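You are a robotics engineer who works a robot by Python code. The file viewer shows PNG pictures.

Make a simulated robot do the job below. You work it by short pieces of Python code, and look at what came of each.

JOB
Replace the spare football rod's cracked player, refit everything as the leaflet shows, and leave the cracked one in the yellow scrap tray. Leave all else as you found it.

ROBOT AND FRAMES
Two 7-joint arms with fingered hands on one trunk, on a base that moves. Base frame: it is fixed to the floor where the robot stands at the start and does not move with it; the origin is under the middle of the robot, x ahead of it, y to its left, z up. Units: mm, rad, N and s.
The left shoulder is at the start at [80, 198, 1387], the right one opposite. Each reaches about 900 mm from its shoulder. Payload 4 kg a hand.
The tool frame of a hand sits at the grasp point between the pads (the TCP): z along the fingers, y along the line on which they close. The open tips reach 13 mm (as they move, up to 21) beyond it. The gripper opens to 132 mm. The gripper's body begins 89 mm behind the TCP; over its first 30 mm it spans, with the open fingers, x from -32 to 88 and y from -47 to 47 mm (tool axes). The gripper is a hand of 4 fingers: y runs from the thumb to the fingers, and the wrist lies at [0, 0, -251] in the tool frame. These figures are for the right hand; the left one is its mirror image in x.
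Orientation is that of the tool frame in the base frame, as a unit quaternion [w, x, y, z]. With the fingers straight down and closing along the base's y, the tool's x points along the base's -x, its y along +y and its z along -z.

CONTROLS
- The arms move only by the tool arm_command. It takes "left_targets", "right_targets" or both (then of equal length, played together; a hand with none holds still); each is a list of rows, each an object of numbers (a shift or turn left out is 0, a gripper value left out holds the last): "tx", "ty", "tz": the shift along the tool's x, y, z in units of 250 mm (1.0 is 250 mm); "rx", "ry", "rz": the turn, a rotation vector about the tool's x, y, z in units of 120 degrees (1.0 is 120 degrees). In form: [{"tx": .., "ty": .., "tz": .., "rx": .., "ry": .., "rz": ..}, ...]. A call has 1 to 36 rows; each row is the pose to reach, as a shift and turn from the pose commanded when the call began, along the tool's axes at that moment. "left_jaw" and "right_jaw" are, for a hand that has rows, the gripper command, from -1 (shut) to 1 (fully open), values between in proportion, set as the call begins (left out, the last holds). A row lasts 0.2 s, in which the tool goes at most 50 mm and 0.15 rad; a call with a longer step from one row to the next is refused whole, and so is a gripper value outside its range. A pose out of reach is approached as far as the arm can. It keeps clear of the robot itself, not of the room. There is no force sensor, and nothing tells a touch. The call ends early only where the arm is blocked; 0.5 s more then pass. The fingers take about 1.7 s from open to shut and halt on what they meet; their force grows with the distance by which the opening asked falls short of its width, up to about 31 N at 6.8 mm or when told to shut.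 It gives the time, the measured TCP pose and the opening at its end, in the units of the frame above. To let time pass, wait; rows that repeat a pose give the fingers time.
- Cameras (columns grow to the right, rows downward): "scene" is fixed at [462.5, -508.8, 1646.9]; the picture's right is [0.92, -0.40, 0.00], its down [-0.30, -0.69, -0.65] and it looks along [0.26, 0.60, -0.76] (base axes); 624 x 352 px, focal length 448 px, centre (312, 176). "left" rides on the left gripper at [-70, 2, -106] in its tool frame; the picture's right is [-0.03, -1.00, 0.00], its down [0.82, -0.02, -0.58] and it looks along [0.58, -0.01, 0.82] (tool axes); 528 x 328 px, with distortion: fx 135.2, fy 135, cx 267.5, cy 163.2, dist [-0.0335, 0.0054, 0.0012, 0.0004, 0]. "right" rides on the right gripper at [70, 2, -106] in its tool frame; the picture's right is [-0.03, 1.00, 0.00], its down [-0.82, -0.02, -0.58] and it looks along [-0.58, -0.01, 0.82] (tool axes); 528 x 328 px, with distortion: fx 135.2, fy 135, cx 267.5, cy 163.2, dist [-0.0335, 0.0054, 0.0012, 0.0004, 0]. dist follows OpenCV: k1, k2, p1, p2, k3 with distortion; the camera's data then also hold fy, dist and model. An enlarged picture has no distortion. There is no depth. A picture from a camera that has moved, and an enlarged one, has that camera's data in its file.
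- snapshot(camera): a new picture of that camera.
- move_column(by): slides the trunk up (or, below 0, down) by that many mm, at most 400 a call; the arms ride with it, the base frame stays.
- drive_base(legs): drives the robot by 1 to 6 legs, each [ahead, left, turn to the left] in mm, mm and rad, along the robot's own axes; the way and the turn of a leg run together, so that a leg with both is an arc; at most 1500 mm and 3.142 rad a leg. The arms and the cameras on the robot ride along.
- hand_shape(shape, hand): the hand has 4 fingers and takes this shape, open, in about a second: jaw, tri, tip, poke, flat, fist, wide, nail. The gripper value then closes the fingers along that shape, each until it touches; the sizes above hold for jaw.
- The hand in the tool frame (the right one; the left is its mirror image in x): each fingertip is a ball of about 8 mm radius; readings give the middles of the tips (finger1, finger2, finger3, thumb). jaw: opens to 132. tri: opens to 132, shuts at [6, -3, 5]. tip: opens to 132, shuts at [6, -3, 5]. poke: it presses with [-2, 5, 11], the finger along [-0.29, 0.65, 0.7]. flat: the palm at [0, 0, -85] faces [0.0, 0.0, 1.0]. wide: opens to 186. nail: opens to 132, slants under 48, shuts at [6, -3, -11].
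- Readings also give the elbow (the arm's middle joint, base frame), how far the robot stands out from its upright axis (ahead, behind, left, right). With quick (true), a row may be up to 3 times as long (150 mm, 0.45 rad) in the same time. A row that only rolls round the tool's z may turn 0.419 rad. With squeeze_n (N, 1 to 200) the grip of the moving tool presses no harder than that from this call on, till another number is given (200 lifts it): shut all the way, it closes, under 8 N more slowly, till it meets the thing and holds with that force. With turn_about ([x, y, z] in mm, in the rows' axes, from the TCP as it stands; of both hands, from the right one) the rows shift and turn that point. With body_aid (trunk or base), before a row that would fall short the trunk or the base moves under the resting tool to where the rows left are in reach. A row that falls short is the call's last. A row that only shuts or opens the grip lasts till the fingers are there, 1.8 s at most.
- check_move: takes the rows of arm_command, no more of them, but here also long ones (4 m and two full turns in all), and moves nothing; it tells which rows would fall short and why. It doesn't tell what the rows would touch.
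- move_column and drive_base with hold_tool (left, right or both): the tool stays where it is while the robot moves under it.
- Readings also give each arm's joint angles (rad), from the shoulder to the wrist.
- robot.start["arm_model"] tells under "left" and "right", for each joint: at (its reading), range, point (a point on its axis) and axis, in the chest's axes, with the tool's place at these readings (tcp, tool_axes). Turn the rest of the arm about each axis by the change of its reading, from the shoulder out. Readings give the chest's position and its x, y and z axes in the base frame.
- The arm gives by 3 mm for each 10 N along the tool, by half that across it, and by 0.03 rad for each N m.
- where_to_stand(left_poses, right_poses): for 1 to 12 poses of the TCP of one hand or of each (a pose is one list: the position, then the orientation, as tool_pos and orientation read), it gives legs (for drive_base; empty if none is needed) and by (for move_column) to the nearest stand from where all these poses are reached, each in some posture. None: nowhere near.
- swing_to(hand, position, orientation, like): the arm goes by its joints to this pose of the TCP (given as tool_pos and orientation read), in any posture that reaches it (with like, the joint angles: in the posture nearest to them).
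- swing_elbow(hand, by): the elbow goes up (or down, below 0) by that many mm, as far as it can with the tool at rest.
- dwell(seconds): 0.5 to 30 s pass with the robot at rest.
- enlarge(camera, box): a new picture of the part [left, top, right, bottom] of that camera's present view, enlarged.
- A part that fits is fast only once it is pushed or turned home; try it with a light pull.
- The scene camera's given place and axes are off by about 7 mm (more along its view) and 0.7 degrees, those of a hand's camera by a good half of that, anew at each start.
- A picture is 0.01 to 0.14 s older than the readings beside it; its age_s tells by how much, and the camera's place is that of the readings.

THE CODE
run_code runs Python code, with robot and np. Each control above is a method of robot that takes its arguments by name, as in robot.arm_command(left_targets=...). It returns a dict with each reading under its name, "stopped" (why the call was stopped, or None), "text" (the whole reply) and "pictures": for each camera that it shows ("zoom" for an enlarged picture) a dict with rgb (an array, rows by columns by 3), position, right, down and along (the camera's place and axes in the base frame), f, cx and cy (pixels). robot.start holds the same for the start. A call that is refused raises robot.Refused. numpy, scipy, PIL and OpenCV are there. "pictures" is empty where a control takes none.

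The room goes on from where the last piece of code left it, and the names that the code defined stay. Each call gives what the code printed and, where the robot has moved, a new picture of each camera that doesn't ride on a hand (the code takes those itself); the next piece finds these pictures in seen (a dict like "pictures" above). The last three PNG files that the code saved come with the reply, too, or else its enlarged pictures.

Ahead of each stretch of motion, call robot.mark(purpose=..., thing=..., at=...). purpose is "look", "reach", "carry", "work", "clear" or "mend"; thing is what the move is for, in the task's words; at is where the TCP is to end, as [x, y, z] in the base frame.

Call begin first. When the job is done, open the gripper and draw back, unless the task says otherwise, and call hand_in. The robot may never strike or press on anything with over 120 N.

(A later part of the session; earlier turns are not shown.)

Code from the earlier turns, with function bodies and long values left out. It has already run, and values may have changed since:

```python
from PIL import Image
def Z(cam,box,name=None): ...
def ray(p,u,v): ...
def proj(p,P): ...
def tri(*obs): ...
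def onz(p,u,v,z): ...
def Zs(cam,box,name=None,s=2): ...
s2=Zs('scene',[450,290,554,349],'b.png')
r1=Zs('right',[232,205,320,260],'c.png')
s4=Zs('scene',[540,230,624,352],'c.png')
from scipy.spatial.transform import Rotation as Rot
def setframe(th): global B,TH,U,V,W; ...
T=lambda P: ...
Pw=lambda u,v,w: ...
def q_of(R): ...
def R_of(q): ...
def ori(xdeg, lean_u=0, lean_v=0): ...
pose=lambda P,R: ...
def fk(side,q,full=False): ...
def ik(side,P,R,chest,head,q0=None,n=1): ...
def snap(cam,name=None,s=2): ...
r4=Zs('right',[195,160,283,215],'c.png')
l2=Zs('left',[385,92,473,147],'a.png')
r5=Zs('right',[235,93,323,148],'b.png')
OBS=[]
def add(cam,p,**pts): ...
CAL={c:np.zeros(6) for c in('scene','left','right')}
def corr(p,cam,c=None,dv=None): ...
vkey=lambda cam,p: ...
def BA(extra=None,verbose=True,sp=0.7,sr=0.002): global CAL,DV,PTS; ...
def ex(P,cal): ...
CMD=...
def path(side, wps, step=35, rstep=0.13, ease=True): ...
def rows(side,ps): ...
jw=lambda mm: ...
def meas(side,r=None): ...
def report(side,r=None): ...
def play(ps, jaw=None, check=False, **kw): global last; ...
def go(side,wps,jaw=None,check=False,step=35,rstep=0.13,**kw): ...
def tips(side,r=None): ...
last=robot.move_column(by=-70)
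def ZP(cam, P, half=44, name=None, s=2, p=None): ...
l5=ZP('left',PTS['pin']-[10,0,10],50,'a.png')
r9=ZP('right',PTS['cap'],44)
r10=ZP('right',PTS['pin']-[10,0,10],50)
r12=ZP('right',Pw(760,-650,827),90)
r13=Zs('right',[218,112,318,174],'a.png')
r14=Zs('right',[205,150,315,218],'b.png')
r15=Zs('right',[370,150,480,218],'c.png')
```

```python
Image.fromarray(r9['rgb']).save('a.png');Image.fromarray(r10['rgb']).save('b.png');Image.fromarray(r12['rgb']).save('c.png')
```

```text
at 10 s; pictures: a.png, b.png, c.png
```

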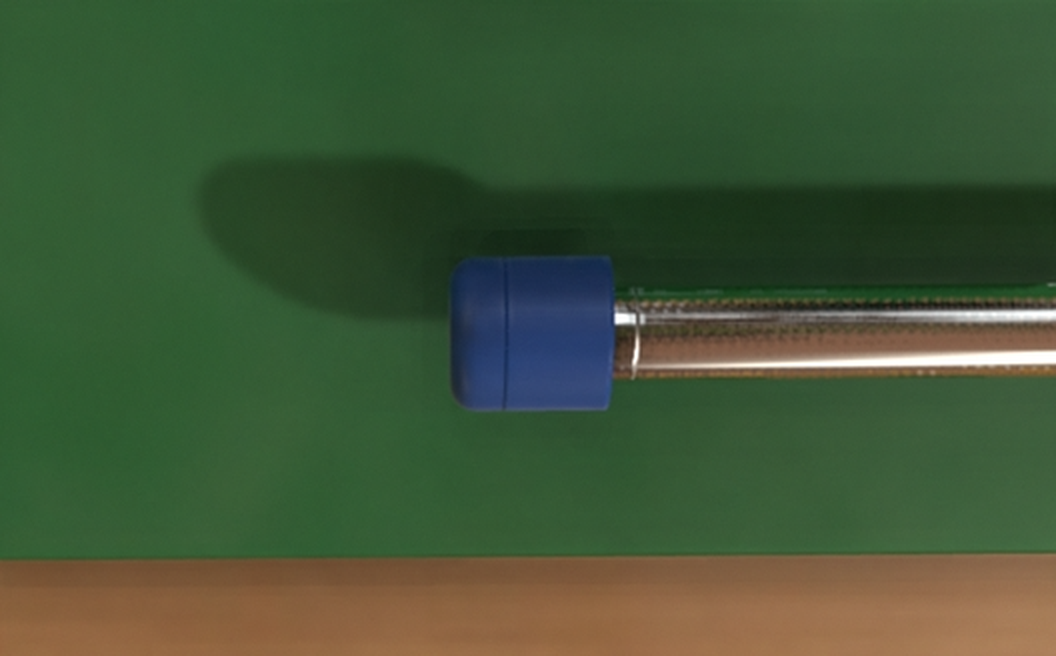

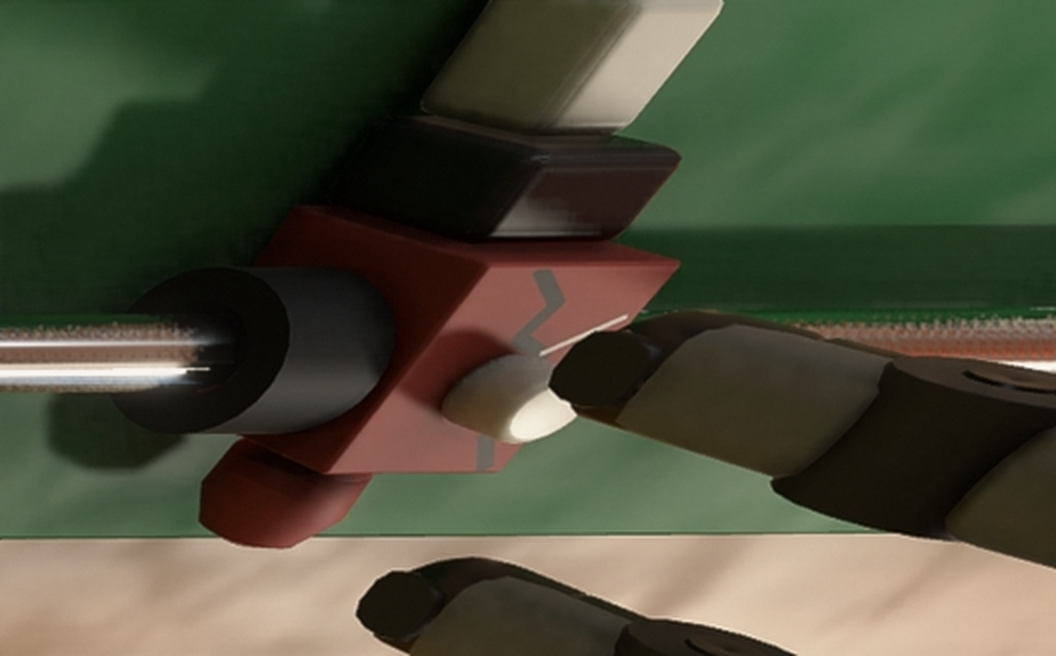

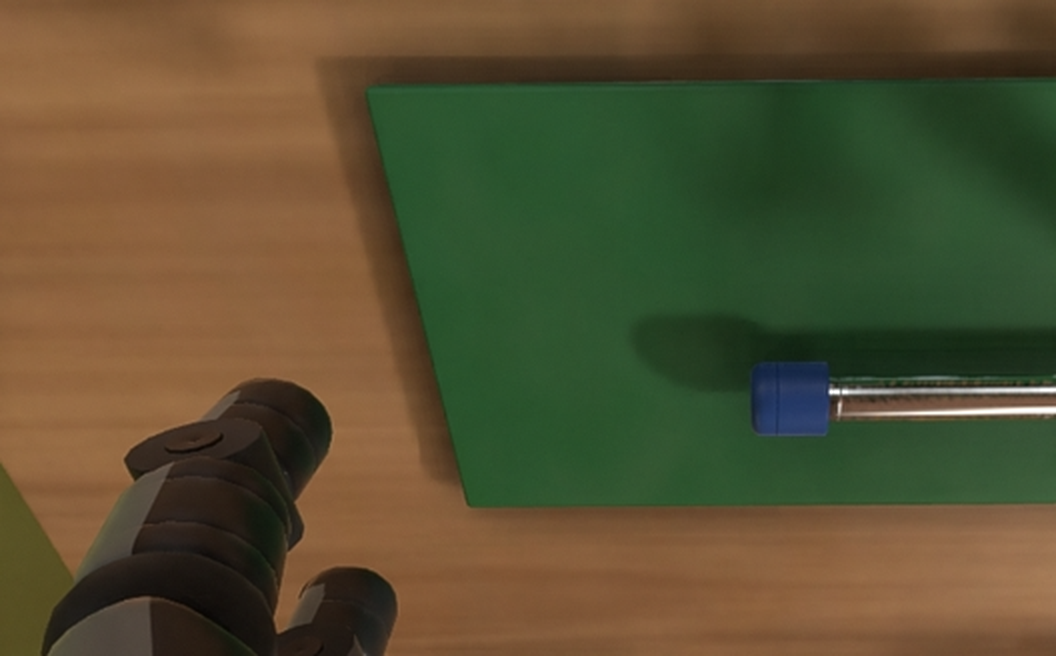

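```python
RM={'right':np.array([[-0.0245,-0.816,-0.5775],[0.9997,-0.020,-0.0143],[0,-0.5776,0.8163]]),'left':np.array([[-0.0245,0.816,0.5775],[-0.9997,-0.020,-0.0143],[0,-0.5776,0.8163]])}
for s in RM:
    u_,_,vt=np.linalg.svd(RM[s]);RM[s]=u_@vt
TM={'right':np.array([69.6,2,-106.]),'left':np.array([-69.6,2,-106.])}
def intool(cam,p):
    q=dict(p);q['position']=TM[cam].copy();q['right'],q['down'],q['along']=RM[cam].T;return q
def toolpose(cam,p):
    R=np.c_[p['right'],p['down'],p['along']]@RM[cam].T;return p['position']-R@TM[cam],R
HOBS=[('right',r13,[17.9,-29.1,5],(180,277)),('right',r13,[18.2,29.2,5],(851,255)),('right',r14,[-18,-29.2,5],(344,187)),('right',r14,[-18,29.1,5],(866,177))]
OBS=[o for o in OBS if not(o[1] is r1 and o[2] in('C','D'))]
add('right',r13,rim=(545,108));add('right',r9,rim=(611,333),cap=(530,333));add('right',r5,rim=(542,337));add('left',l2,rim=(468,366));add('scene',s2,rim=(513,310))
add('right',r12,mF=(367,88),mB=(469,506));add('right',r14,mB=(896,375))
add('right',r10,A=(328,472),C=(488,265),D=(681,261))
add('left',l5,A=(695,155),Bc=(432,141),C=(643,438),D=(414,429),pin=(554,306))
add('right',r15,hole=(333,446),nA=(287,385),nB=(509,382),nC=(194,499),nD=(403,497));add('right',r4,nC=(435,345),nD=(456,444));add('scene',s4,nC=(1213,396))
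def ex(P,cal):
    r=[np.array([P['pin1'][2]-P['pin2'][2],P['mF'][2]-P['mB'][2],P['A2'][2]-P['C2'][2],P['A1'][2]-P['A2'][2]])/0.3]
    for cam,p,X,uv in HOBS: r.append((proj(corr(intool(cam,p),cam,cal[cam]),X)-uv)/6)
    return np.concatenate(r)
OBS=[o for o in OBS if not(o[1] is s4 and o[2] in('nC',))]
BA(ex)
for cam,p,X,uv in HOBS: print(proj(corr(intool(cam,p),cam),X).round(),uv)
```

```text
scene [-2.7  1.9  7.9] [ 0.45 -0.47 -0.28]
left [-1.9  0.3 -9. ] [ 0.1   0.13 -0.12]
right [ 0.2  1.9 -1.2] [ 0.13 -0.18  0.03]
left [ 870.5    1.7 1028.6] [ 0.7 -0.1 -0. ] [-0.01 -0.05  0.  ]
left [8.7230e+02 8.0000e-01 1.0984e+03] [-0.6  0.3  0.2] [0.01 0.03 0.03]
right [ 269.5 -190.4 1146.4] [0.1 0.1 0.2] [ 0.01 -0.04 -0.01]
right [ 816.1 -363.7 1077.3] [ 0.3 -0.3 -0. ] [-0.02 -0.02  0.05]
right [ 818.  -363.6 1146.6] [ 0.2 -0.3 -0. ] [-0.07  0.04  0.  ]
right [ 886.9 -262.4 1003.2] [-0.7  0.3 -0.3] [ 0.03  0.04 -0.09]
big [('right', 'A1', [-5.0, -0.0]), ('scene', 'nA', [5.0, -6.0])]
A [ 791.4 -286.7  866.2]
A1 [790.6  83.  866.1]
A2 [ 791.2 -101.8  866.1]
B1 [791.3 113.5 866.3]
B2 [791.1 -70.8 866.2]
Bc [ 791.5 -255.3  865.7]
C [ 753.3 -286.9  865.8]
C1 [753.   84.4 865. ]
C2 [ 753.4 -101.9  866.1]
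D [ 753.1 -255.6  865.7]
D1 [752.9 113.9 865.8]
D2 [753.2 -70.5 865.7]
cap [ 775.2 -566.8  851.3]
hole [ 996.4 -681.   858.8]
mB [ 824.2 -684.1  833.3]
mF [ 691.8 -684.2  833.3]
nA [ 977.1 -663.3  860.4]
nB [1018.1 -665.6  858.2]
nC [ 979.5 -696.   858.5]
nD [1018.4 -696.5  858.2]
pin [ 775.  -270.8  874.9]
pin1 [775.   99.  875.2]
pin2 [774.9 -85.8 875.4]
rim [ 775.  -554.9  851.8]
tF [ 588.5 -864.7  819.1]
[181. 277.] (180, 277)
[857. 258.] (851, 255)
[343. 186.] (344, 187)
[869. 176.] (866, 177)
at 10 s; pictures: none, as the robot has not moved
```

```python
from PIL import ImageDraw
def overlay(cam,p,name,spheres=(),pts=(),circles=(),tool=False,lines=()):
    q=corr(intool(cam,p) if tool else p,cam);im=Image.fromarray(p['rgb']);d=ImageDraw.Draw(im)
    def poly(X,col): d.line([tuple(proj(q,x)) for x in X],fill=col,width=1)
    t=np.linspace(0,2*np.pi,60)
    def circ(c,n,r):
        n=np.array(n,float);n/=np.linalg.norm(n);a=np.cross(n,[.3,.5,.81]);a/=np.linalg.norm(a);b=np.cross(n,a)
        return [np.array(c)+r*(a*np.cos(x)+b*np.sin(x)) for x in t]
    for c,r in spheres: poly(circ(c,np.array(c)-q['position'],r),(255,255,0))
    for c,n,r in circles: poly(circ(c,n,r),(0,255,255))
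    for X in lines: poly(X,(255,0,255))
    for x in pts:
        u,v=proj(q,x);d.line([(u-6,v),(u+6,v)],fill=(255,0,255));d.line([(u,v-6),(u,v+6)],fill=(255,0,255))
    im.save(name)
l6=Zs('left',[150,125,240,181]);l7=Zs('left',[300,128,390,184])
for p,n in ((l6,'a.png'),(l7,'b.png')): overlay('left',p,n,spheres=[(t,8) for t in last['left_fingertips']],tool=True)
overlay('right',r13,'c.png',spheres=[(t,8) for t in last['right_fingertips']],tool=True)
```

```text
at 10 s; pictures: a.png, b.png, c.png
```

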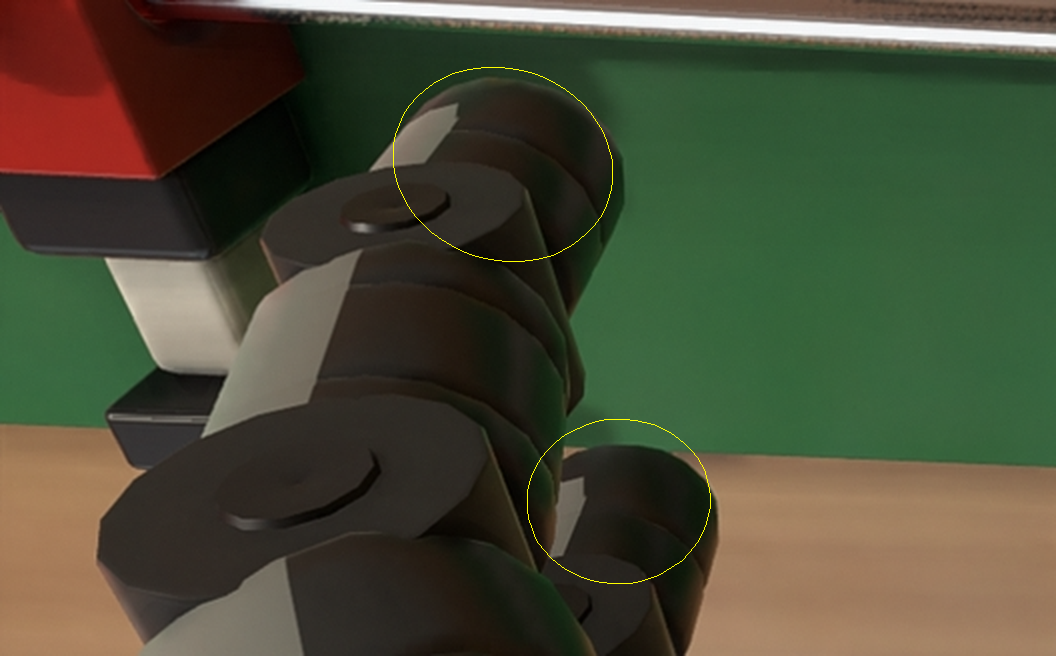

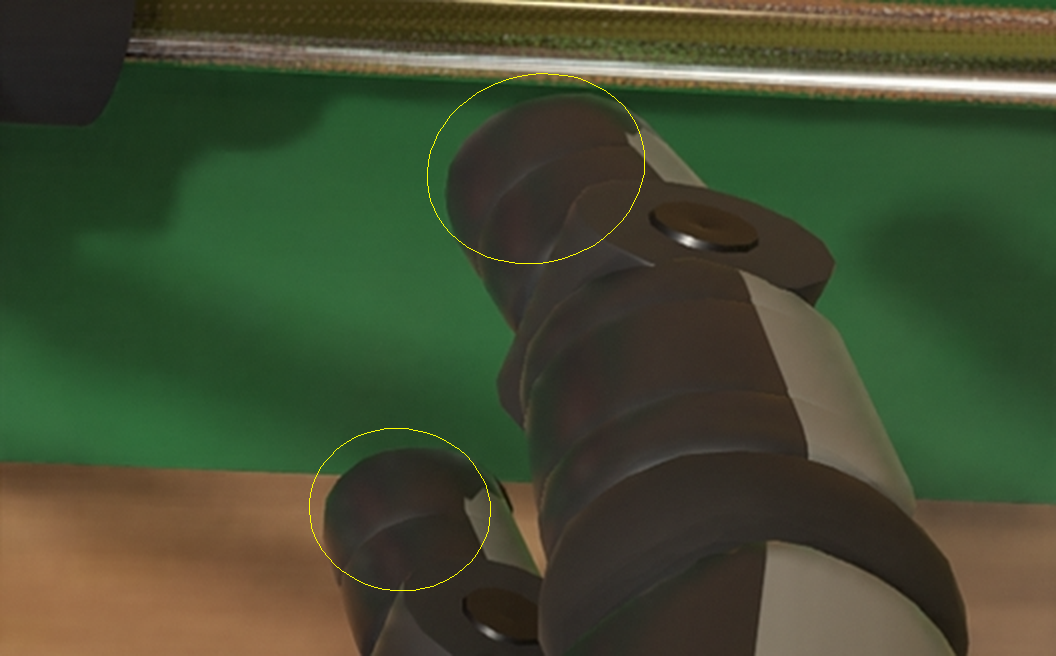

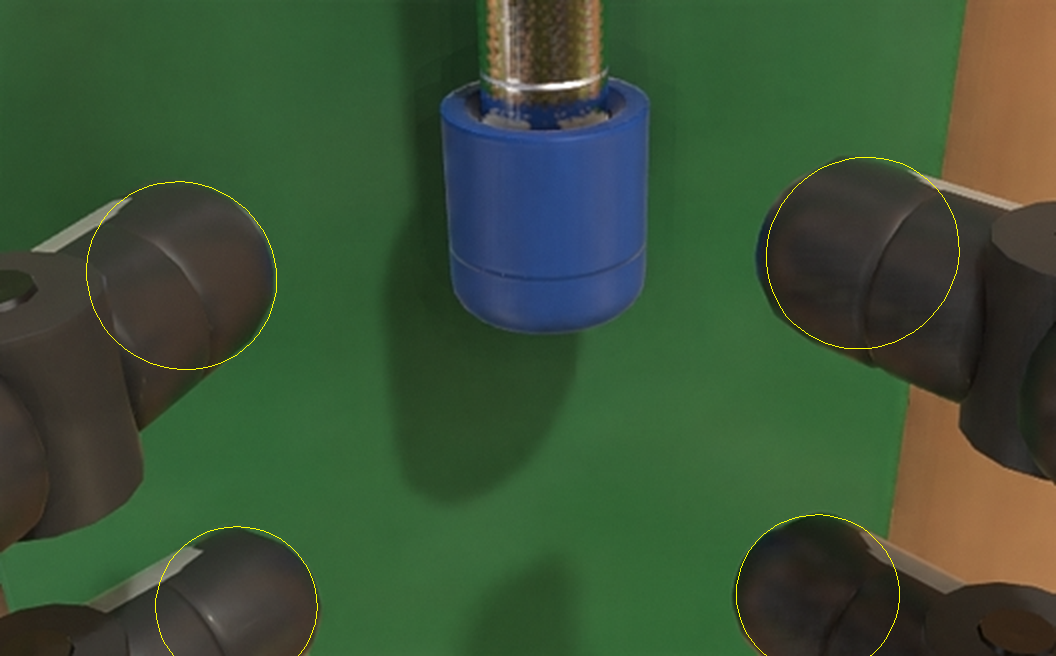

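```python
ft=last['left_fingertips']
for p,i,sh,X in ((l6,0,(11,11),[-18,74.1,5]),(l6,1,(8,26),[18,74.1,5]),(l7,3,(18,20),[-18,-74.1,5]),(l7,2,(14,21),[18,-74.1,5])):
    HOBS.append(('left',p,X,tuple(proj(corr(intool('left',p),'left'),ft[i])+sh)))
BA(ex)
for cam,p,X,uv in HOBS: print(proj(corr(intool(cam,p),cam),X).round(),np.round(uv))
```

```text
scene [-4.3  1.2  7.7] [ 0.37 -0.4  -0.31]
left [-3.2 -1.1 -7.8] [ 0.12  0.18 -0.14]
right [ 0.4  2.  -0.7] [ 0.21 -0.24 -0.04]
left [ 870.5    1.7 1028.6] [ 0.7 -0.4  0.1] [-0.04 -0.05  0.01]
left [8.7230e+02 8.0000e-01 1.0984e+03] [-0.6  0.1  0.6] [-0.03  0.04  0.03]
right [ 269.5 -190.4 1146.4] [-0.1  0.2  0.2] [ 0.04 -0.01  0.02]
right [ 816.1 -363.7 1077.3] [ 0.3 -0.3 -0.3] [-0.03 -0.02  0.04]
right [ 818.  -363.6 1146.6] [ 0.2 -0.2 -0.1] [-0.08  0.02  0.  ]
right [ 886.9 -262.4 1003.2] [-0.5  0.6 -0.4] [ 0.06  0.03 -0.09]
big [('right', 'A1', [-4.0, -0.0]), ('scene', 'nA', [5.0, -6.0])]
A [ 791.6 -286.   864.3]
A1 [790.6  84.1 864. ]
A2 [ 791.4 -100.8  864. ]
B1 [791.3 114.6 864.1]
B2 [791.2 -69.8 864.1]
Bc [ 791.7 -254.6  863.8]
C [ 753.5 -286.3  863.9]
C1 [753.   85.4 862.9]
C2 [ 753.5 -101.   864. ]
D [ 753.3 -254.9  863.7]
D1 [752.8 115.  863.7]
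D2 [753.3 -69.5 863.6]
cap [ 775.7 -566.9  849.4]
hole [ 997.8 -681.5  857. ]
mB [ 824.8 -684.7  831.5]
mF [ 691.9 -685.   831.5]
nA [ 978.3 -663.7  858.6]
nB [1019.5 -666.   856.4]
nC [ 980.8 -696.6  856.7]
nD [1019.9 -697.1  856.3]
pin [ 775.3 -270.1  873. ]
pin1 [775.  100.1 873.1]
pin2 [775.  -84.8 873.3]
rim [ 775.4 -555.   850.1]
tF [ 588.1 -866.8  817.1]
[179. 278.] [180 277]
[858. 259.] [851 255]
[341. 188.] [344 187]
[869. 178.] [866 177]
[518. 181.] [517. 176.]
[627. 524.] [629. 527.]
[549. 191.] [551. 190.]
[412. 522.] [412. 530.]
at 10 s; pictures: none, as the robot has not moved
```

```python
def tray_(cam,p,u,v,z):  # point in tool frame at tool z
    o,d=ray(corr(intool(cam,p),cam),u,v);return (o+d*(z-o[2])/d[2]).round(1)
for z in (43,45,47): print(tray_('right',r13,545,108,z),tray_('right',r13,441,108,z),tray_('right',r13,649,108,z))
P,R=toolpose('right',r13);print(T(P),np.degrees(B.T@Rot.from_matrix(R@CMD['right'][1].T).as_rotvec()))
r16=Zs('right',[180,0,356,110],'a.png')
q=corr(r16,'right');print([proj(q,Pw(775.2,v,850)).round() for v in (-540,-500,-460)])
overlay('right',r16,'a.png',lines=[[Pw(775.2+d,v,850) for v in (-560,-400)] for d in (-6.5,0,6.5)])
```

```text
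[19.5  2.8 43. ] [19.7 -8.3 43. ] [19.2 14.  43. ]
[18.8  2.8 45. ] [19.1 -8.4 45. ] [18.5 14.1 45. ]
[18.2  2.9 47. ] [18.4 -8.6 47. ] [17.9 14.3 47. ]
[ 773.  -574.1  897.4] [-0.12540573  0.22403231  0.06505717]
[array([534., 642.]), array([529., 385.]), array([523.,  12.])]
at 10 s; pictures: a.png
```

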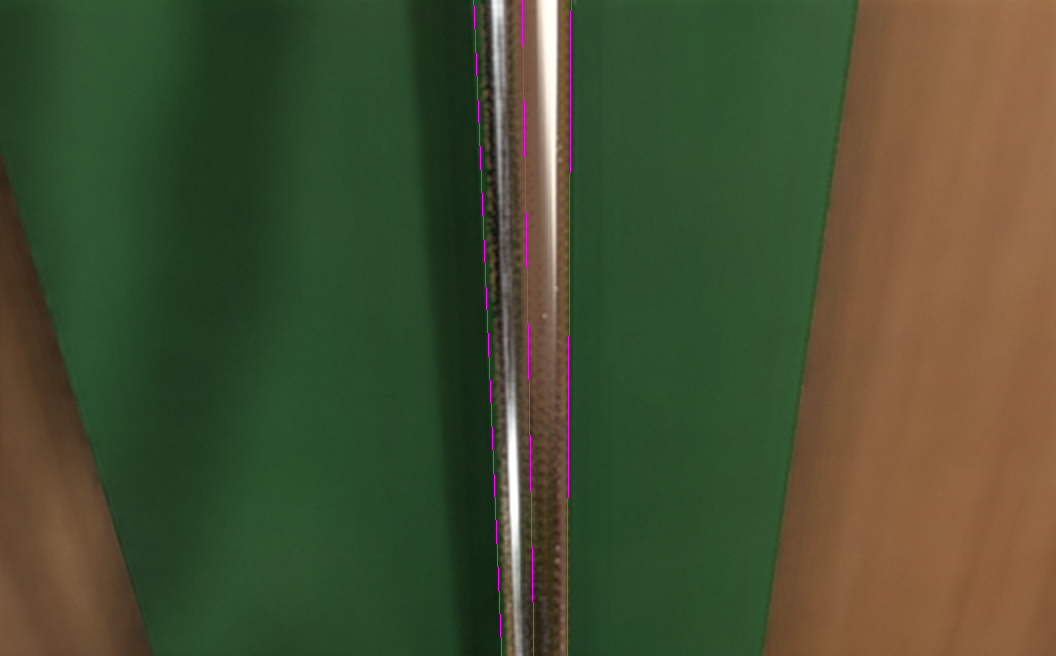

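```python
robot.mark(purpose='reach',thing='cap',at=[float(x) for x in Pw(775.7,-584,854)])
go('right',[(Pw(775.7,-584,868),None,20),(Pw(775.7,-584,854),None,10)])
r17=Zs('right',[218,105,318,167],'a.png')
l8=ZP('left',PTS['cap'],50,'b.png')
overlay('right',r17,'c.png',spheres=[(t,8) for t in last['right_fingertips']],tool=True,circles=[([28.3,0,5],[1,0,0],11.4),([12,0,5],[1,0,0],11.4)])
```

```text
right cmd [ 775.7 -584.   854. ] meas-cmd [-0.7  1.1  1.7] fk-cmd [-2.1  0.5  1.4] rot [-0.11  0.34  0.02] w 41.7 stopped None
   tips [[18.7, 29.4, 4.6], [-18.0, 29.1, 5.0], [-17.9, -29.3, 4.9], [17.9, -28.9, 5.1]] q [-0.016, -0.522, 0.754, 1.738, 2.075, 2.599, 2.114] chestz 1322.1
['t: 10.9', "right joints allow a turn about the tool's z of: [1.047, -5.411]"]
at 11 s; pictures: scene, a.png, b.png, c.png
```

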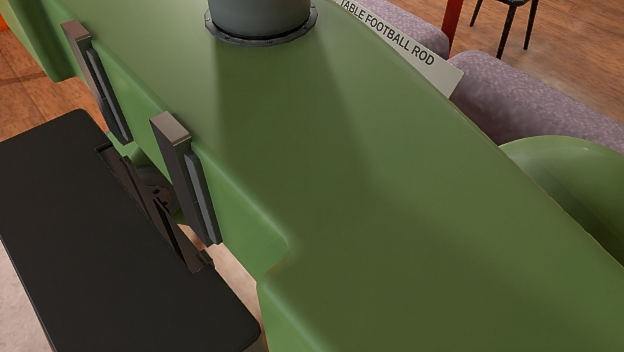

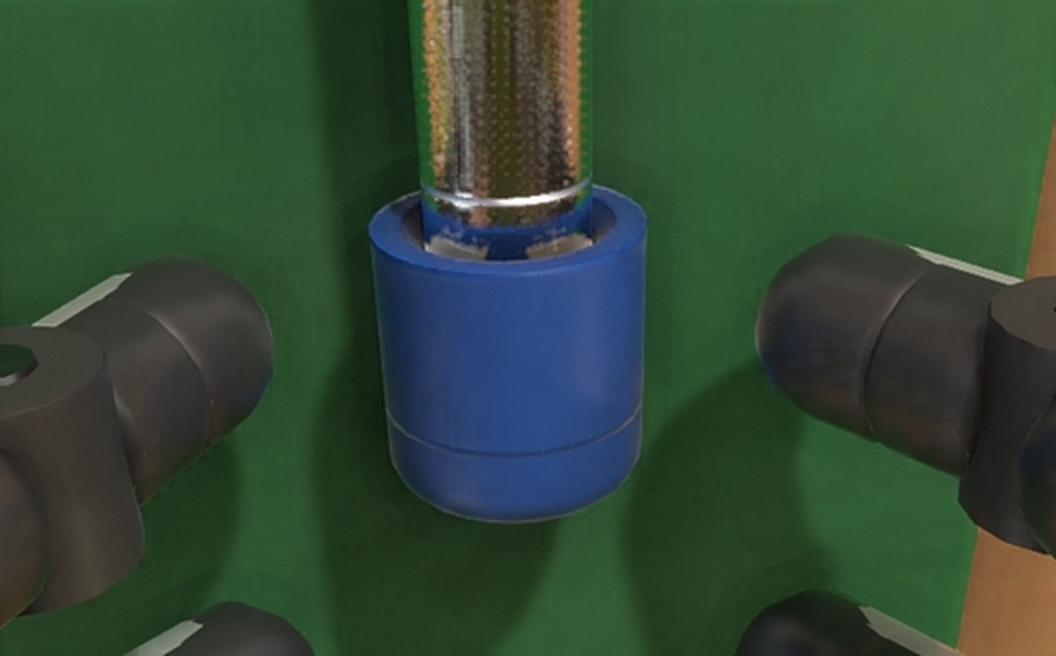

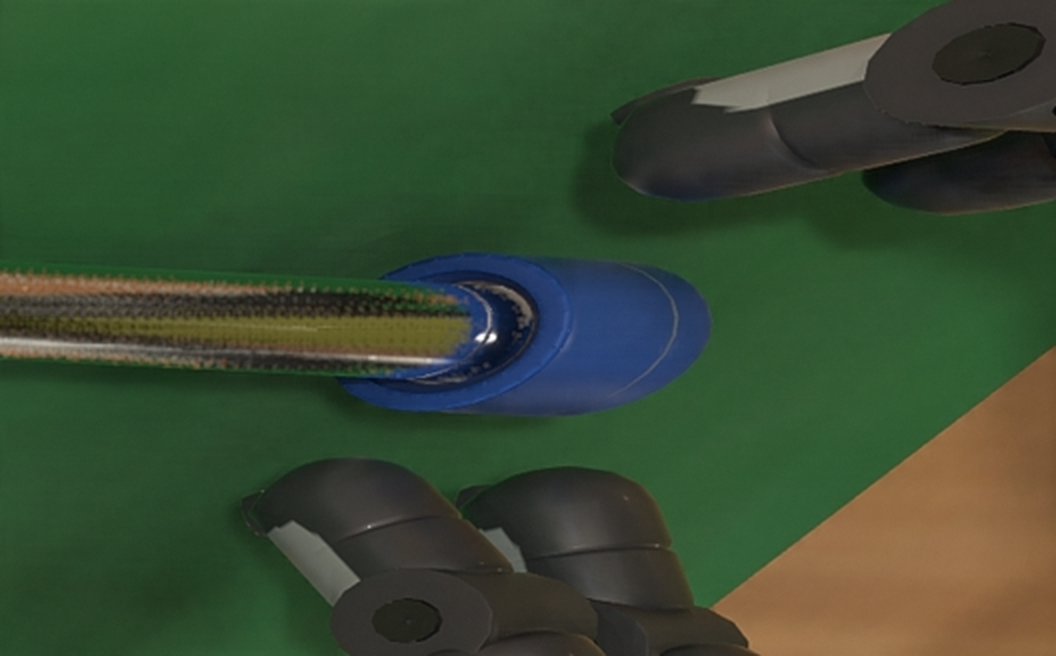

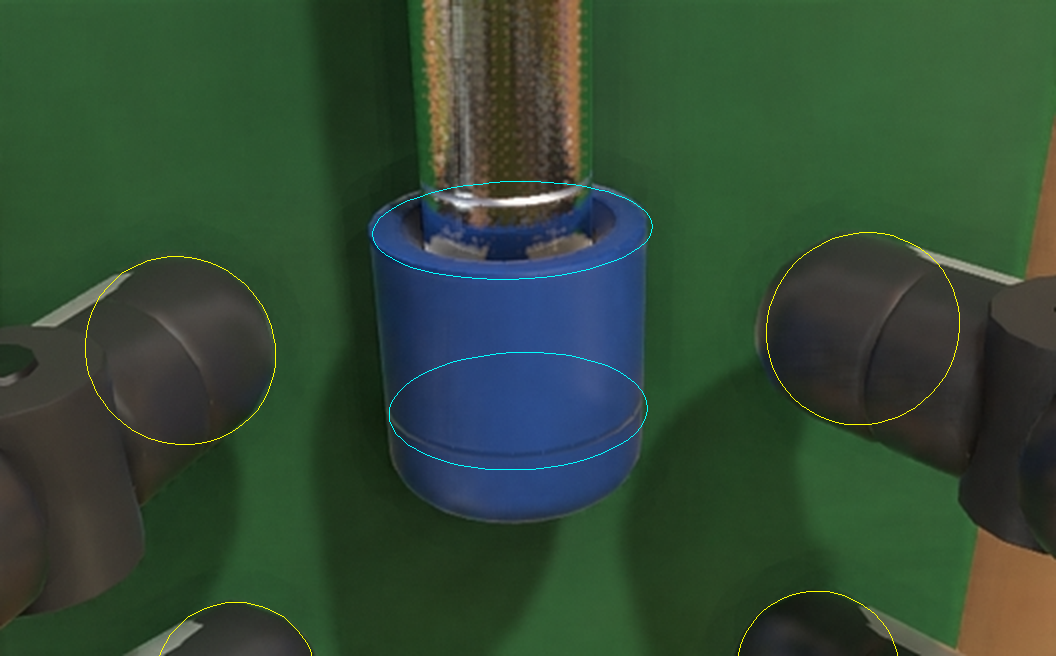

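```python
def tw(side,X,r=None):
    P,R=meas(side,r);return P+R@np.array(X,float)
Rr=meas('right')[1]
overlay('left',l8,'a.png',spheres=[(tw('right',t),8) for t in last['right_fingertips']],circles=[(tw('right',[28.3,-0.3,5]),Rr[:,0],11.3)])
add('right',r17,rim=(508,229));add('left',l8,rim=(456,333))
BA(ex,verbose=False);print(CAL);print([(n,T(PTS[n])) for n in('rim','pin','A','mB')])
```

```text
{'scene': array([-4.43124734e+00,  1.09893798e+00,  7.78521063e+00,  6.30831858e-03,
       -7.20988529e-03, -5.42719099e-03]), 'left': array([-3.26846590e+00, -1.13384660e+00, -7.78704552e+00,  2.11262422e-03,
        3.75011378e-03, -2.77288463e-03]), 'right': array([ 4.49894117e-01,  2.02977624e+00, -5.97452308e-01,  4.08063166e-03,
       -4.04394806e-03, -7.97501629e-04])}
[('rim', array([ 775.3, -554.8,  849.8])), ('pin', array([ 775.1, -269.9,  872.9])), ('A', array([ 791.5, -285.8,  864.1])), ('mB', array([ 824.8, -684.6,  831.1]))]
at 11 s; pictures: a.png
```

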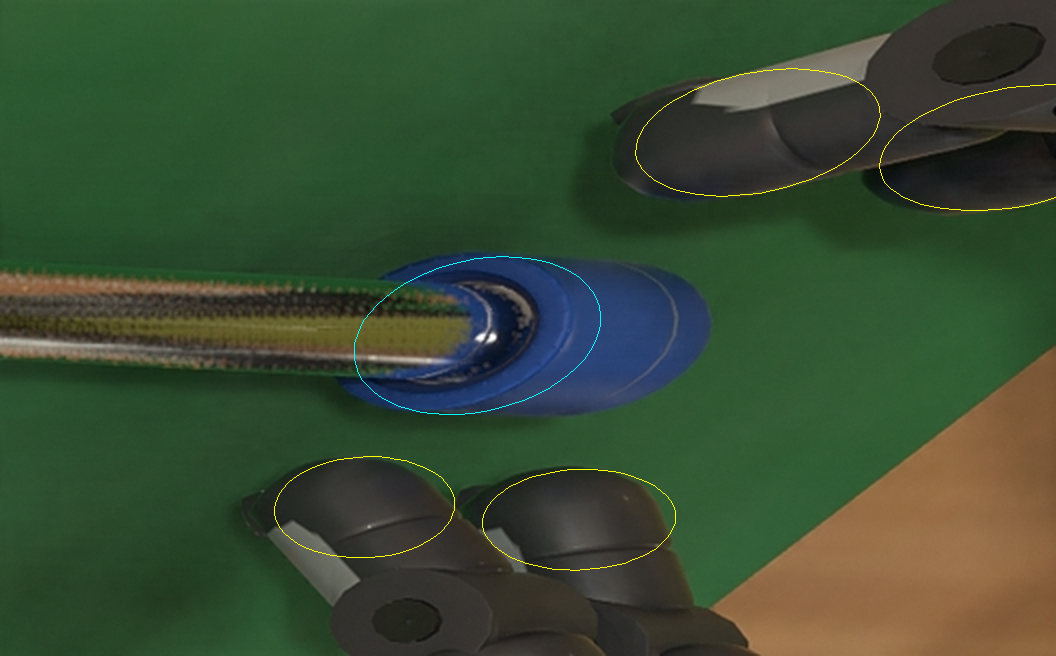

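```python
def grip(side,mm,**kw): return play({side:[tuple(CMD[side])]},{side:jw(mm)},**kw)
robot.mark(purpose='work',thing='cap: grip and pull it off the rod',at=[float(x) for x in Pw(775.7,-620,854)])
grip('right',13)
r18=Zs('right',[218,105,318,167],'a.png');R4=snap('right','r.png')
```

```text
right cmd [ 775.7 -584.   854. ] meas-cmd [-0.9  1.1  1.2] fk-cmd [-2.9  0.9  0.5] rot [-0.11  0.34  0.02] w 18.4 stopped None
   tips [[18.4, 16.0, 3.4], [-18.1, 5.0, -0.1], [-18.3, -4.5, -0.4], [18.7, -16.1, 3.8]] q [-0.017, -0.522, 0.75, 1.74, 2.077, 2.597, 2.115] chestz 1322.1
['t: 12.2', "right joints allow a turn about the tool's z of: [1.047, -5.411]"]
at 12 s; pictures: scene, a.png, r.png
```

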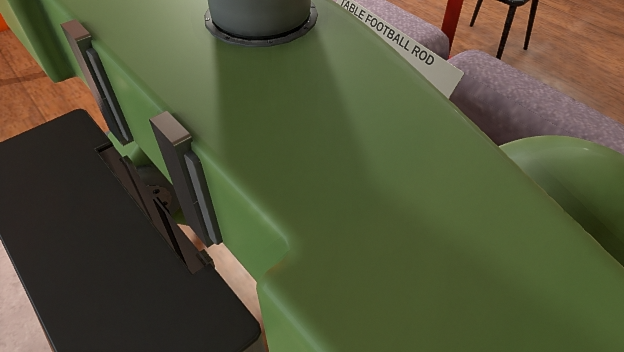

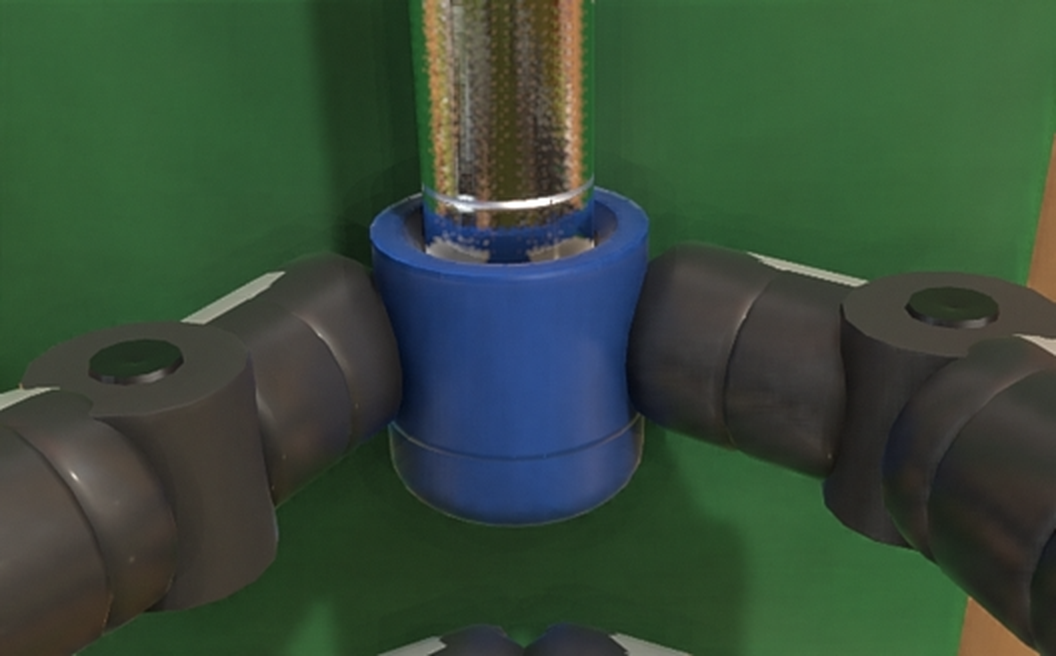

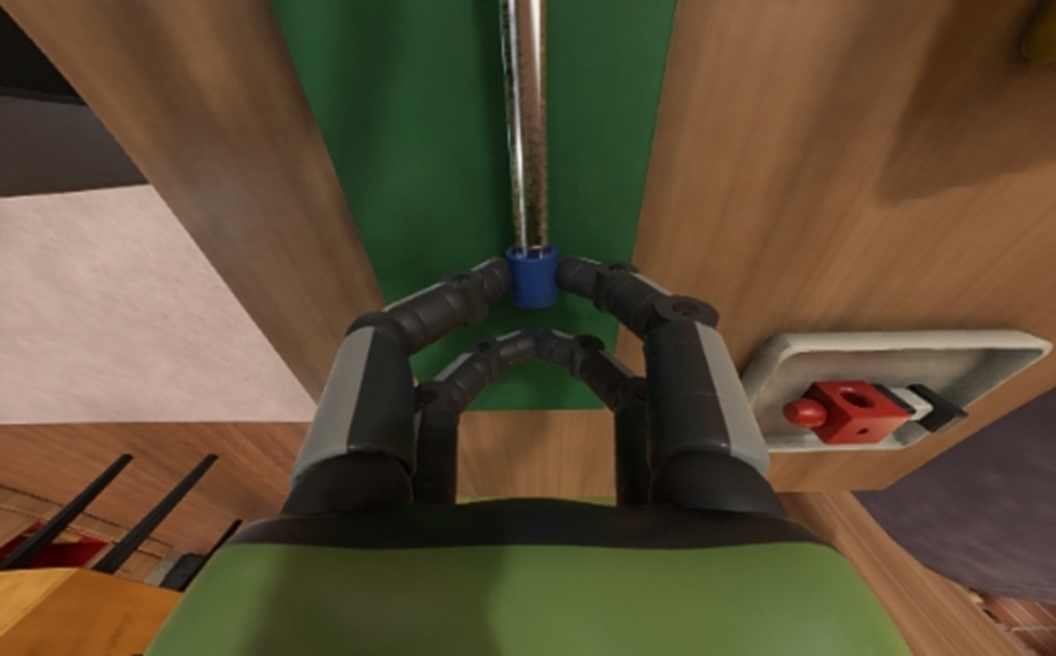

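```python
CAPON=[CMD['right'][0].copy(),CMD['right'][1].copy()]
go('right',[(Pw(775.7,-596,854),None,3),(Pw(775.7,-616,854),None,7)])
r19=Zs('right',[218,85,318,167],'a.png');l9=ZP('left',PTS['cap']-15*V,50,'b.png')
```

```text
right cmd [ 775.7 -616.   854. ] meas-cmd [-0.8  0.6  0.2] fk-cmd [-3.3  0.5  1. ] rot [-0.05  0.25  0.02] w 17.8 stopped None
   tips [[18.4, 16.0, 3.4], [-17.8, 4.8, 1.3], [-17.3, -5.1, 0.7], [19.5, -16.1, 3.3]] q [0.098, -0.531, 0.766, 1.73, 2.087, 2.587, 2.011] chestz 1322.1
['t: 14.0', "right joints allow a turn about the tool's z of: [1.222, -5.411]"]
at 14 s; pictures: scene, a.png, b.png
```

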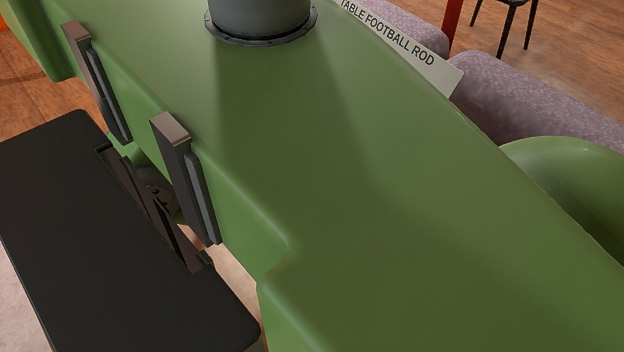

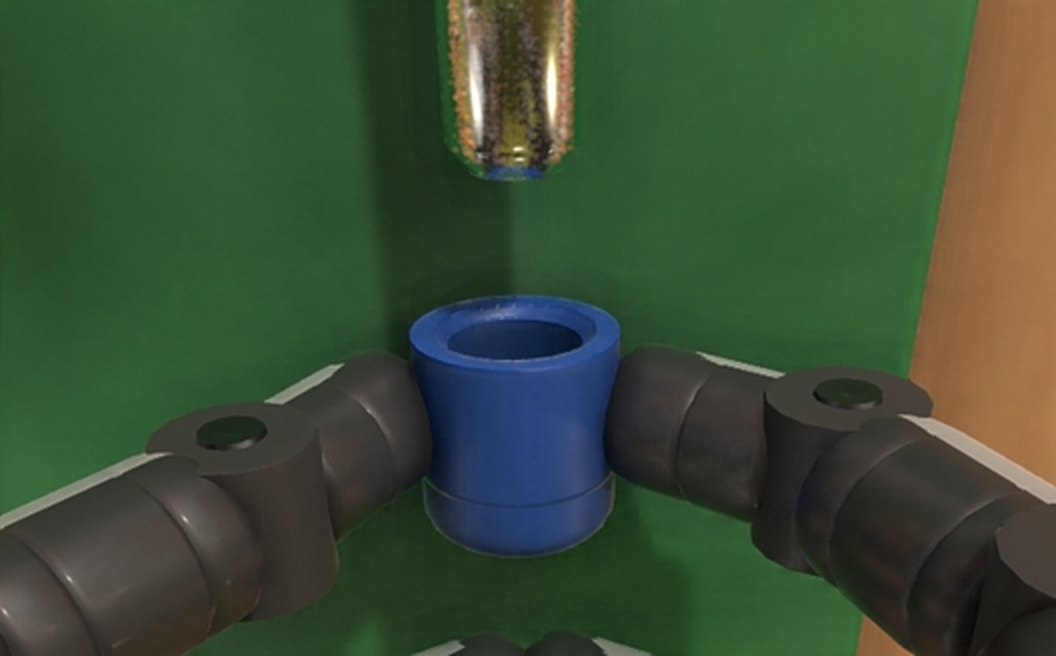

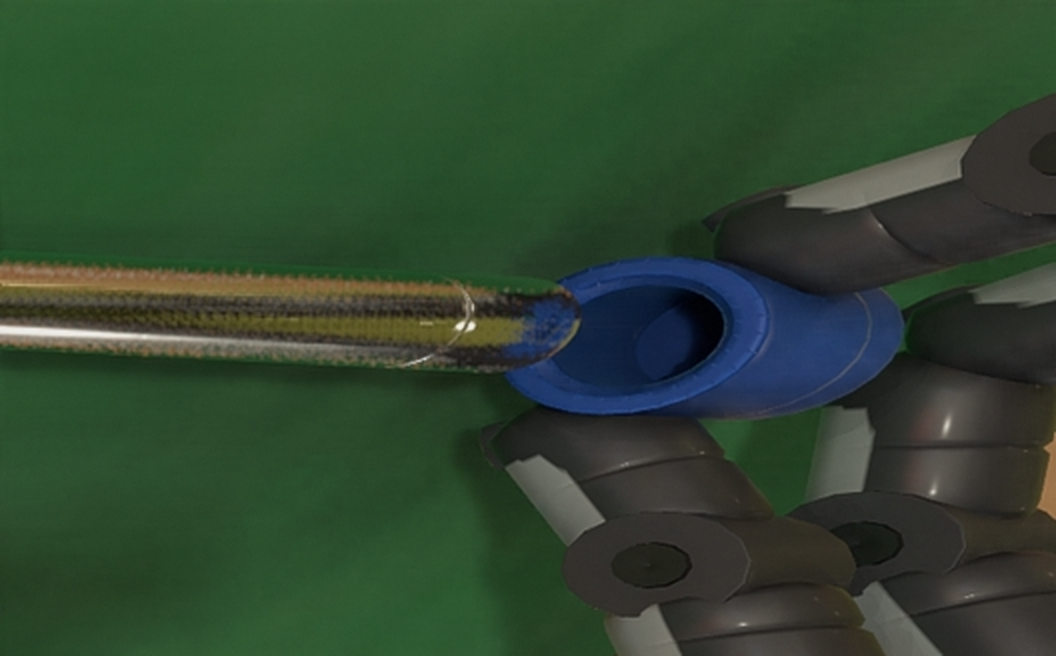

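```python
CAPPARK=Pw(795,-676,845.8)
robot.mark(purpose='carry',thing='cap to the mat',at=[float(x) for x in CAPPARK])
go('right',[(Pw(790,-660,855),None,25),(Pw(795,-676,850),None,20),(CAPPARK,None,2.2)])
r20=Zs('right',[218,105,318,167],'a.png')
robot.mark(purpose='clear',thing='cap',at=[float(x) for x in CAPPARK+[0,0,40]])
grip('right',38)
r21=Zs('right',[218,105,318,167],'b.png')
```

```text
right cmd [ 795.  -676.   845.8] meas-cmd [0.4 0.9 2.9] fk-cmd [0.8 0.9 4. ] rot [-0.07  0.09 -0.05] w 17.9 stopped None
   tips [[18.4, 16.0, 3.4], [-17.8, 4.8, 1.3], [-17.3, -5.1, 0.7], [19.5, -16.1, 3.3]] q [0.283, -0.426, 0.752, 1.62, 2.128, 2.536, 1.866] chestz 1322.9
['t: 15.3', "right joints allow a turn about the tool's z of: [1.396, -2.967]"]
right cmd [ 795.  -676.   845.8] meas-cmd [ 0.   0.8 -0.1] fk-cmd [-0.2  1.8 -0.3] rot [0.02 0.16 0.11] w 38.7 stopped None
   tips [[17.9, 32.1, 4.6], [-18.2, 26.3, 5.3], [-18.1, -25.9, 5.7], [18.8, -27.5, 4.7]] q [0.283, -0.428, 0.744, 1.623, 2.135, 2.529, 1.871] chestz 1321.8
['t: 16.8', "right joints allow a turn about the tool's z of: [1.396, -2.967]"]
at 17 s; pictures: scene, a.png, b.png
```

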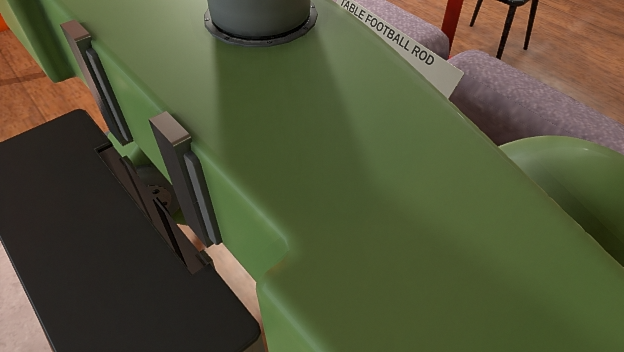

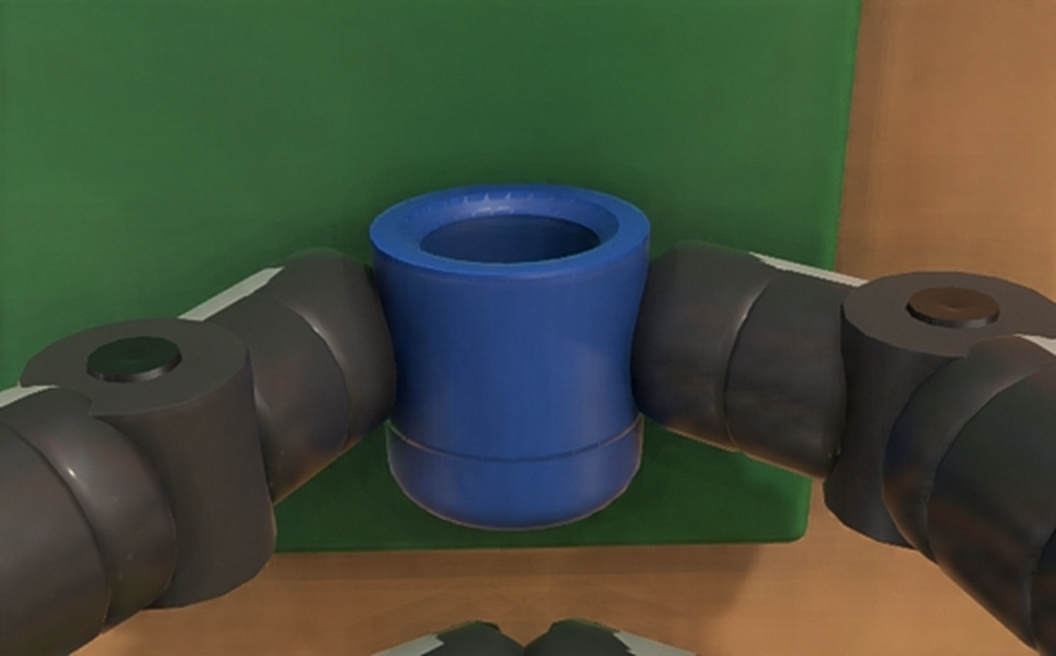

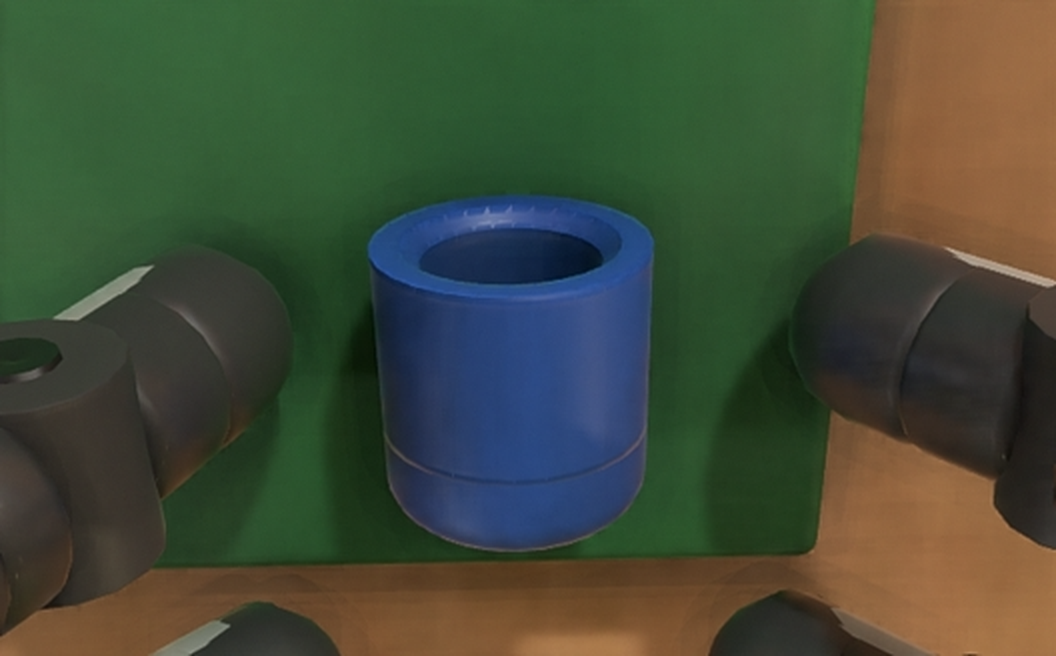

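```python
robot.mark(purpose='reach',thing='buffer',at=[float(x) for x in Pw(775.7,-315,885)])
last=robot.hand_shape(shape='nail',hand='left');report('left')
r22=Zs('right',[218,105,318,167])
pr=path('right',[(Pw(795,-676,866),None,12),(Pw(793,-664,885),None,25),(Pw(775.7,-340,892),None,42),(Pw(775.7,-316,886),None,25)])
pl=path('left',[(Pw(757,-110,923),ori(180),25)])
play({'right':pr,'left':pl},check=True)
```

```text
left cmd [ 766.2 -251.5  923. ] meas-cmd [0.1 0.5 0.3] fk-cmd [ 1.1  0.3 -0. ] rot [ 0.    0.   -0.07] w 131.9 stopped None
   tips [[-18.2, 74.5, 4.8], [17.3, 74.1, 5.2], [18.2, -74.3, 4.7], [-18.4, -74.5, 5.3]] q [-0.206, -0.803, 1.34, 1.466, 2.016, 2.674, -2.491] chestz 1321.7
left hand would fall short: row 4, 5, 6, 7, 8, 9, 10, 11, 12 (row 4: the arm would meet the robot's body; short by 6.0 mm and 0.0 rad; the last pose is in reach with the trunk moved by 50.0 mm; with body_aid the robot looks for a place from which the rows are in reach)
left fingertips at the last pose, as now bent (base frame): [[752.0, 186.0, 919.0], [717.0, 176.0, 919.0], [760.0, 34.0, 919.0], [794.0, 44.0, 919.0]]
right fingertips at the last pose, as now bent (base frame): [[856.0, -56.0, 880.0], [864.0, -92.0, 881.0], [812.0, -107.0, 881.0], [801.0, -73.0, 881.0]]
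at 18 s; pictures: scene, 088_zoom.png
```

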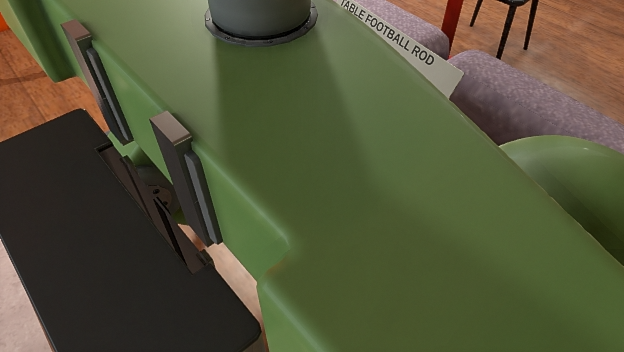

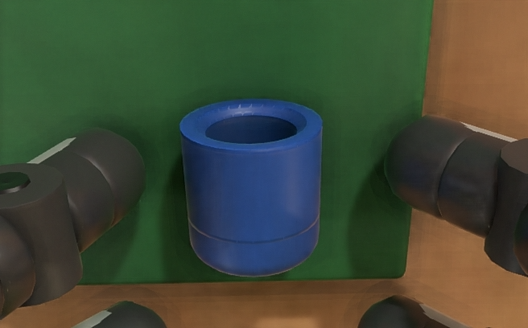

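```python
for P,R in [(Pw(800,-110,910),ori(180)),(Pw(780,-110,900),ori(180)),(Pw(770,-150,905),ori(180,0,15)),(Pw(780,-130,910),ori(180,0,10)),(Pw(757,-270,875),ori(180))]:
    print(T(P));play({'right':pr,'left':path('left',[(P,R,25)])},check=True)
```

```text
[ 800. -110.  910.]
every row is in reach
left fingertips at the last pose, as now bent (base frame): [[793.0, 198.0, 906.0], [759.0, 188.0, 906.0], [801.0, 46.0, 906.0], [835.0, 57.0, 906.0]]
right fingertips at the last pose, as now bent (base frame): [[856.0, -56.0, 880.0], [864.0, -92.0, 881.0], [812.0, -107.0, 881.0], [801.0, -73.0, 881.0]]
[ 780. -110.  900.]
every row is in reach
left fingertips at the last pose, as now bent (base frame): [[774.0, 193.0, 896.0], [739.0, 182.0, 896.0], [782.0, 41.0, 896.0], [816.0, 51.0, 896.0]]
right fingertips at the last pose, as now bent (base frame): [[856.0, -56.0, 880.0], [864.0, -92.0, 881.0], [812.0, -107.0, 881.0], [801.0, -73.0, 881.0]]
[ 770. -150.  905.]
left hand would fall short: row 3, 4, 5, 6, 7, 8, 9, 10, 11, 12 (row 3: the arm would meet the robot's body; short by 7.0 mm and 0.017 rad; another posture of the arm reaches the last pose; with body_aid the robot looks for a place from which the rows are in reach)
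left fingertips at the last pose, as now bent (base frame): [[777.0, 148.0, 882.0], [742.0, 138.0, 882.0], [783.0, 1.0, 920.0], [818.0, 11.0, 920.0]]
right fingertips at the last pose, as now bent (base frame): [[856.0, -56.0, 880.0], [864.0, -92.0, 881.0], [812.0, -107.0, 881.0], [801.0, -73.0, 881.0]]
[ 780. -130.  910.]
left hand would fall short: row 3, 4, 5, 6, 7, 8, 9, 10, 11, 12 (row 3: the arm would meet the robot's body; short by 6.0 mm and 0.017 rad; another posture of the arm reaches the last pose; with body_aid the robot looks for a place from which the rows are in reach)
left fingertips at the last pose, as now bent (base frame): [[780.0, 172.0, 893.0], [746.0, 161.0, 893.0], [787.0, 22.0, 919.0], [822.0, 32.0, 919.0]]
right fingertips at the last pose, as now bent (base frame): [[856.0, -56.0, 880.0], [864.0, -92.0, 881.0], [812.0, -107.0, 881.0], [801.0, -73.0, 881.0]]
[ 757. -270.  875.]
right hand would fall short: row 11, 12 (row 11: the arm would meet the other arm; short by 27.0 mm and 0.0 rad; no clear posture reaches the last pose from here; it does with the base 71.0 mm ahead and 71.0 to the left; it does with the tool turned by [-0.07, 0.244, 0.0] rad about the base axes; with body_aid the robot looks for a place from which the rows are in reach)
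left fingertips at the last pose, as now bent (base frame): [[798.0, 33.0, 871.0], [763.0, 23.0, 871.0], [805.0, -119.0, 871.0], [840.0, -109.0, 871.0]]
right fingertips at the last pose, as now bent (base frame): [[856.0, -56.0, 880.0], [864.0, -92.0, 881.0], [812.0, -107.0, 881.0], [801.0, -73.0, 881.0]]
at 18 s; pictures: scene
```

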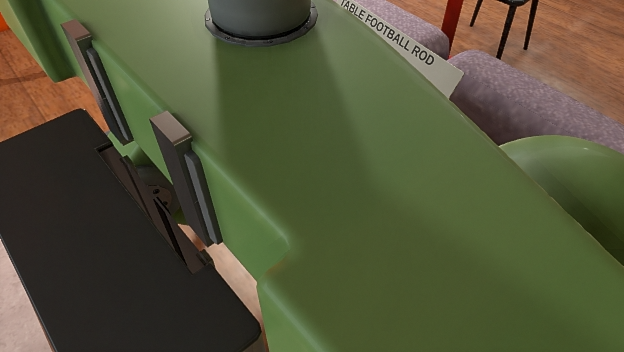

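```python
pl=path('left',[(Pw(785,-120,905),ori(180),25)])
play({'right':pr,'left':pl},{'left':jw(24),'right':jw(42)})
R5=snap('right','r.png');L5=snap('left','l.png')
r23=Zs('right',[208,70,328,170],'a.png')
```

```text
right cmd [ 775.7 -316.   886. ] meas-cmd [  11.1 -266.6    1.1] fk-cmd [  10.6 -266.9    1.1] rot [-0.07  0.09  0.27] w 41.9 stopped None
   tips [[17.4, 28.0, 4.2], [-18.4, 29.1, 4.6], [-18.0, -29.1, 4.5], [18.9, -28.6, 5.4]] q [-0.012, -0.476, 0.798, 1.74, 1.833, 2.875, 1.864] chestz 1323.5
left cmd [ 785. -120.  905.] meas-cmd [ -6.2 -38.5   5.4] fk-cmd [ -7.1 -38.4   6. ] rot [-0.31  0.28  0.58] w 23.5 stopped None
   tips [[-18.5, 14.3, -14.0], [18.4, 14.1, -14.3], [17.2, -14.3, -15.0], [-17.6, -19.2, -13.0]] q [0.113, -0.827, 1.419, 1.332, 2.164, 2.494, -2.674] chestz 1323.5
['t: 20.0', "left hand out of reach, approached as far as the arm can: row 5 (row 5: the arm would meet the robot's body; short by 18.0 mm and 0.0 rad)", "left joints allow a turn about the tool's z of: [0.175, -5.934]", "right joints allow a turn about the tool's z of: [1.047, -5.411]"]
at 20 s; pictures: scene, r.png, l.png, a.png
```

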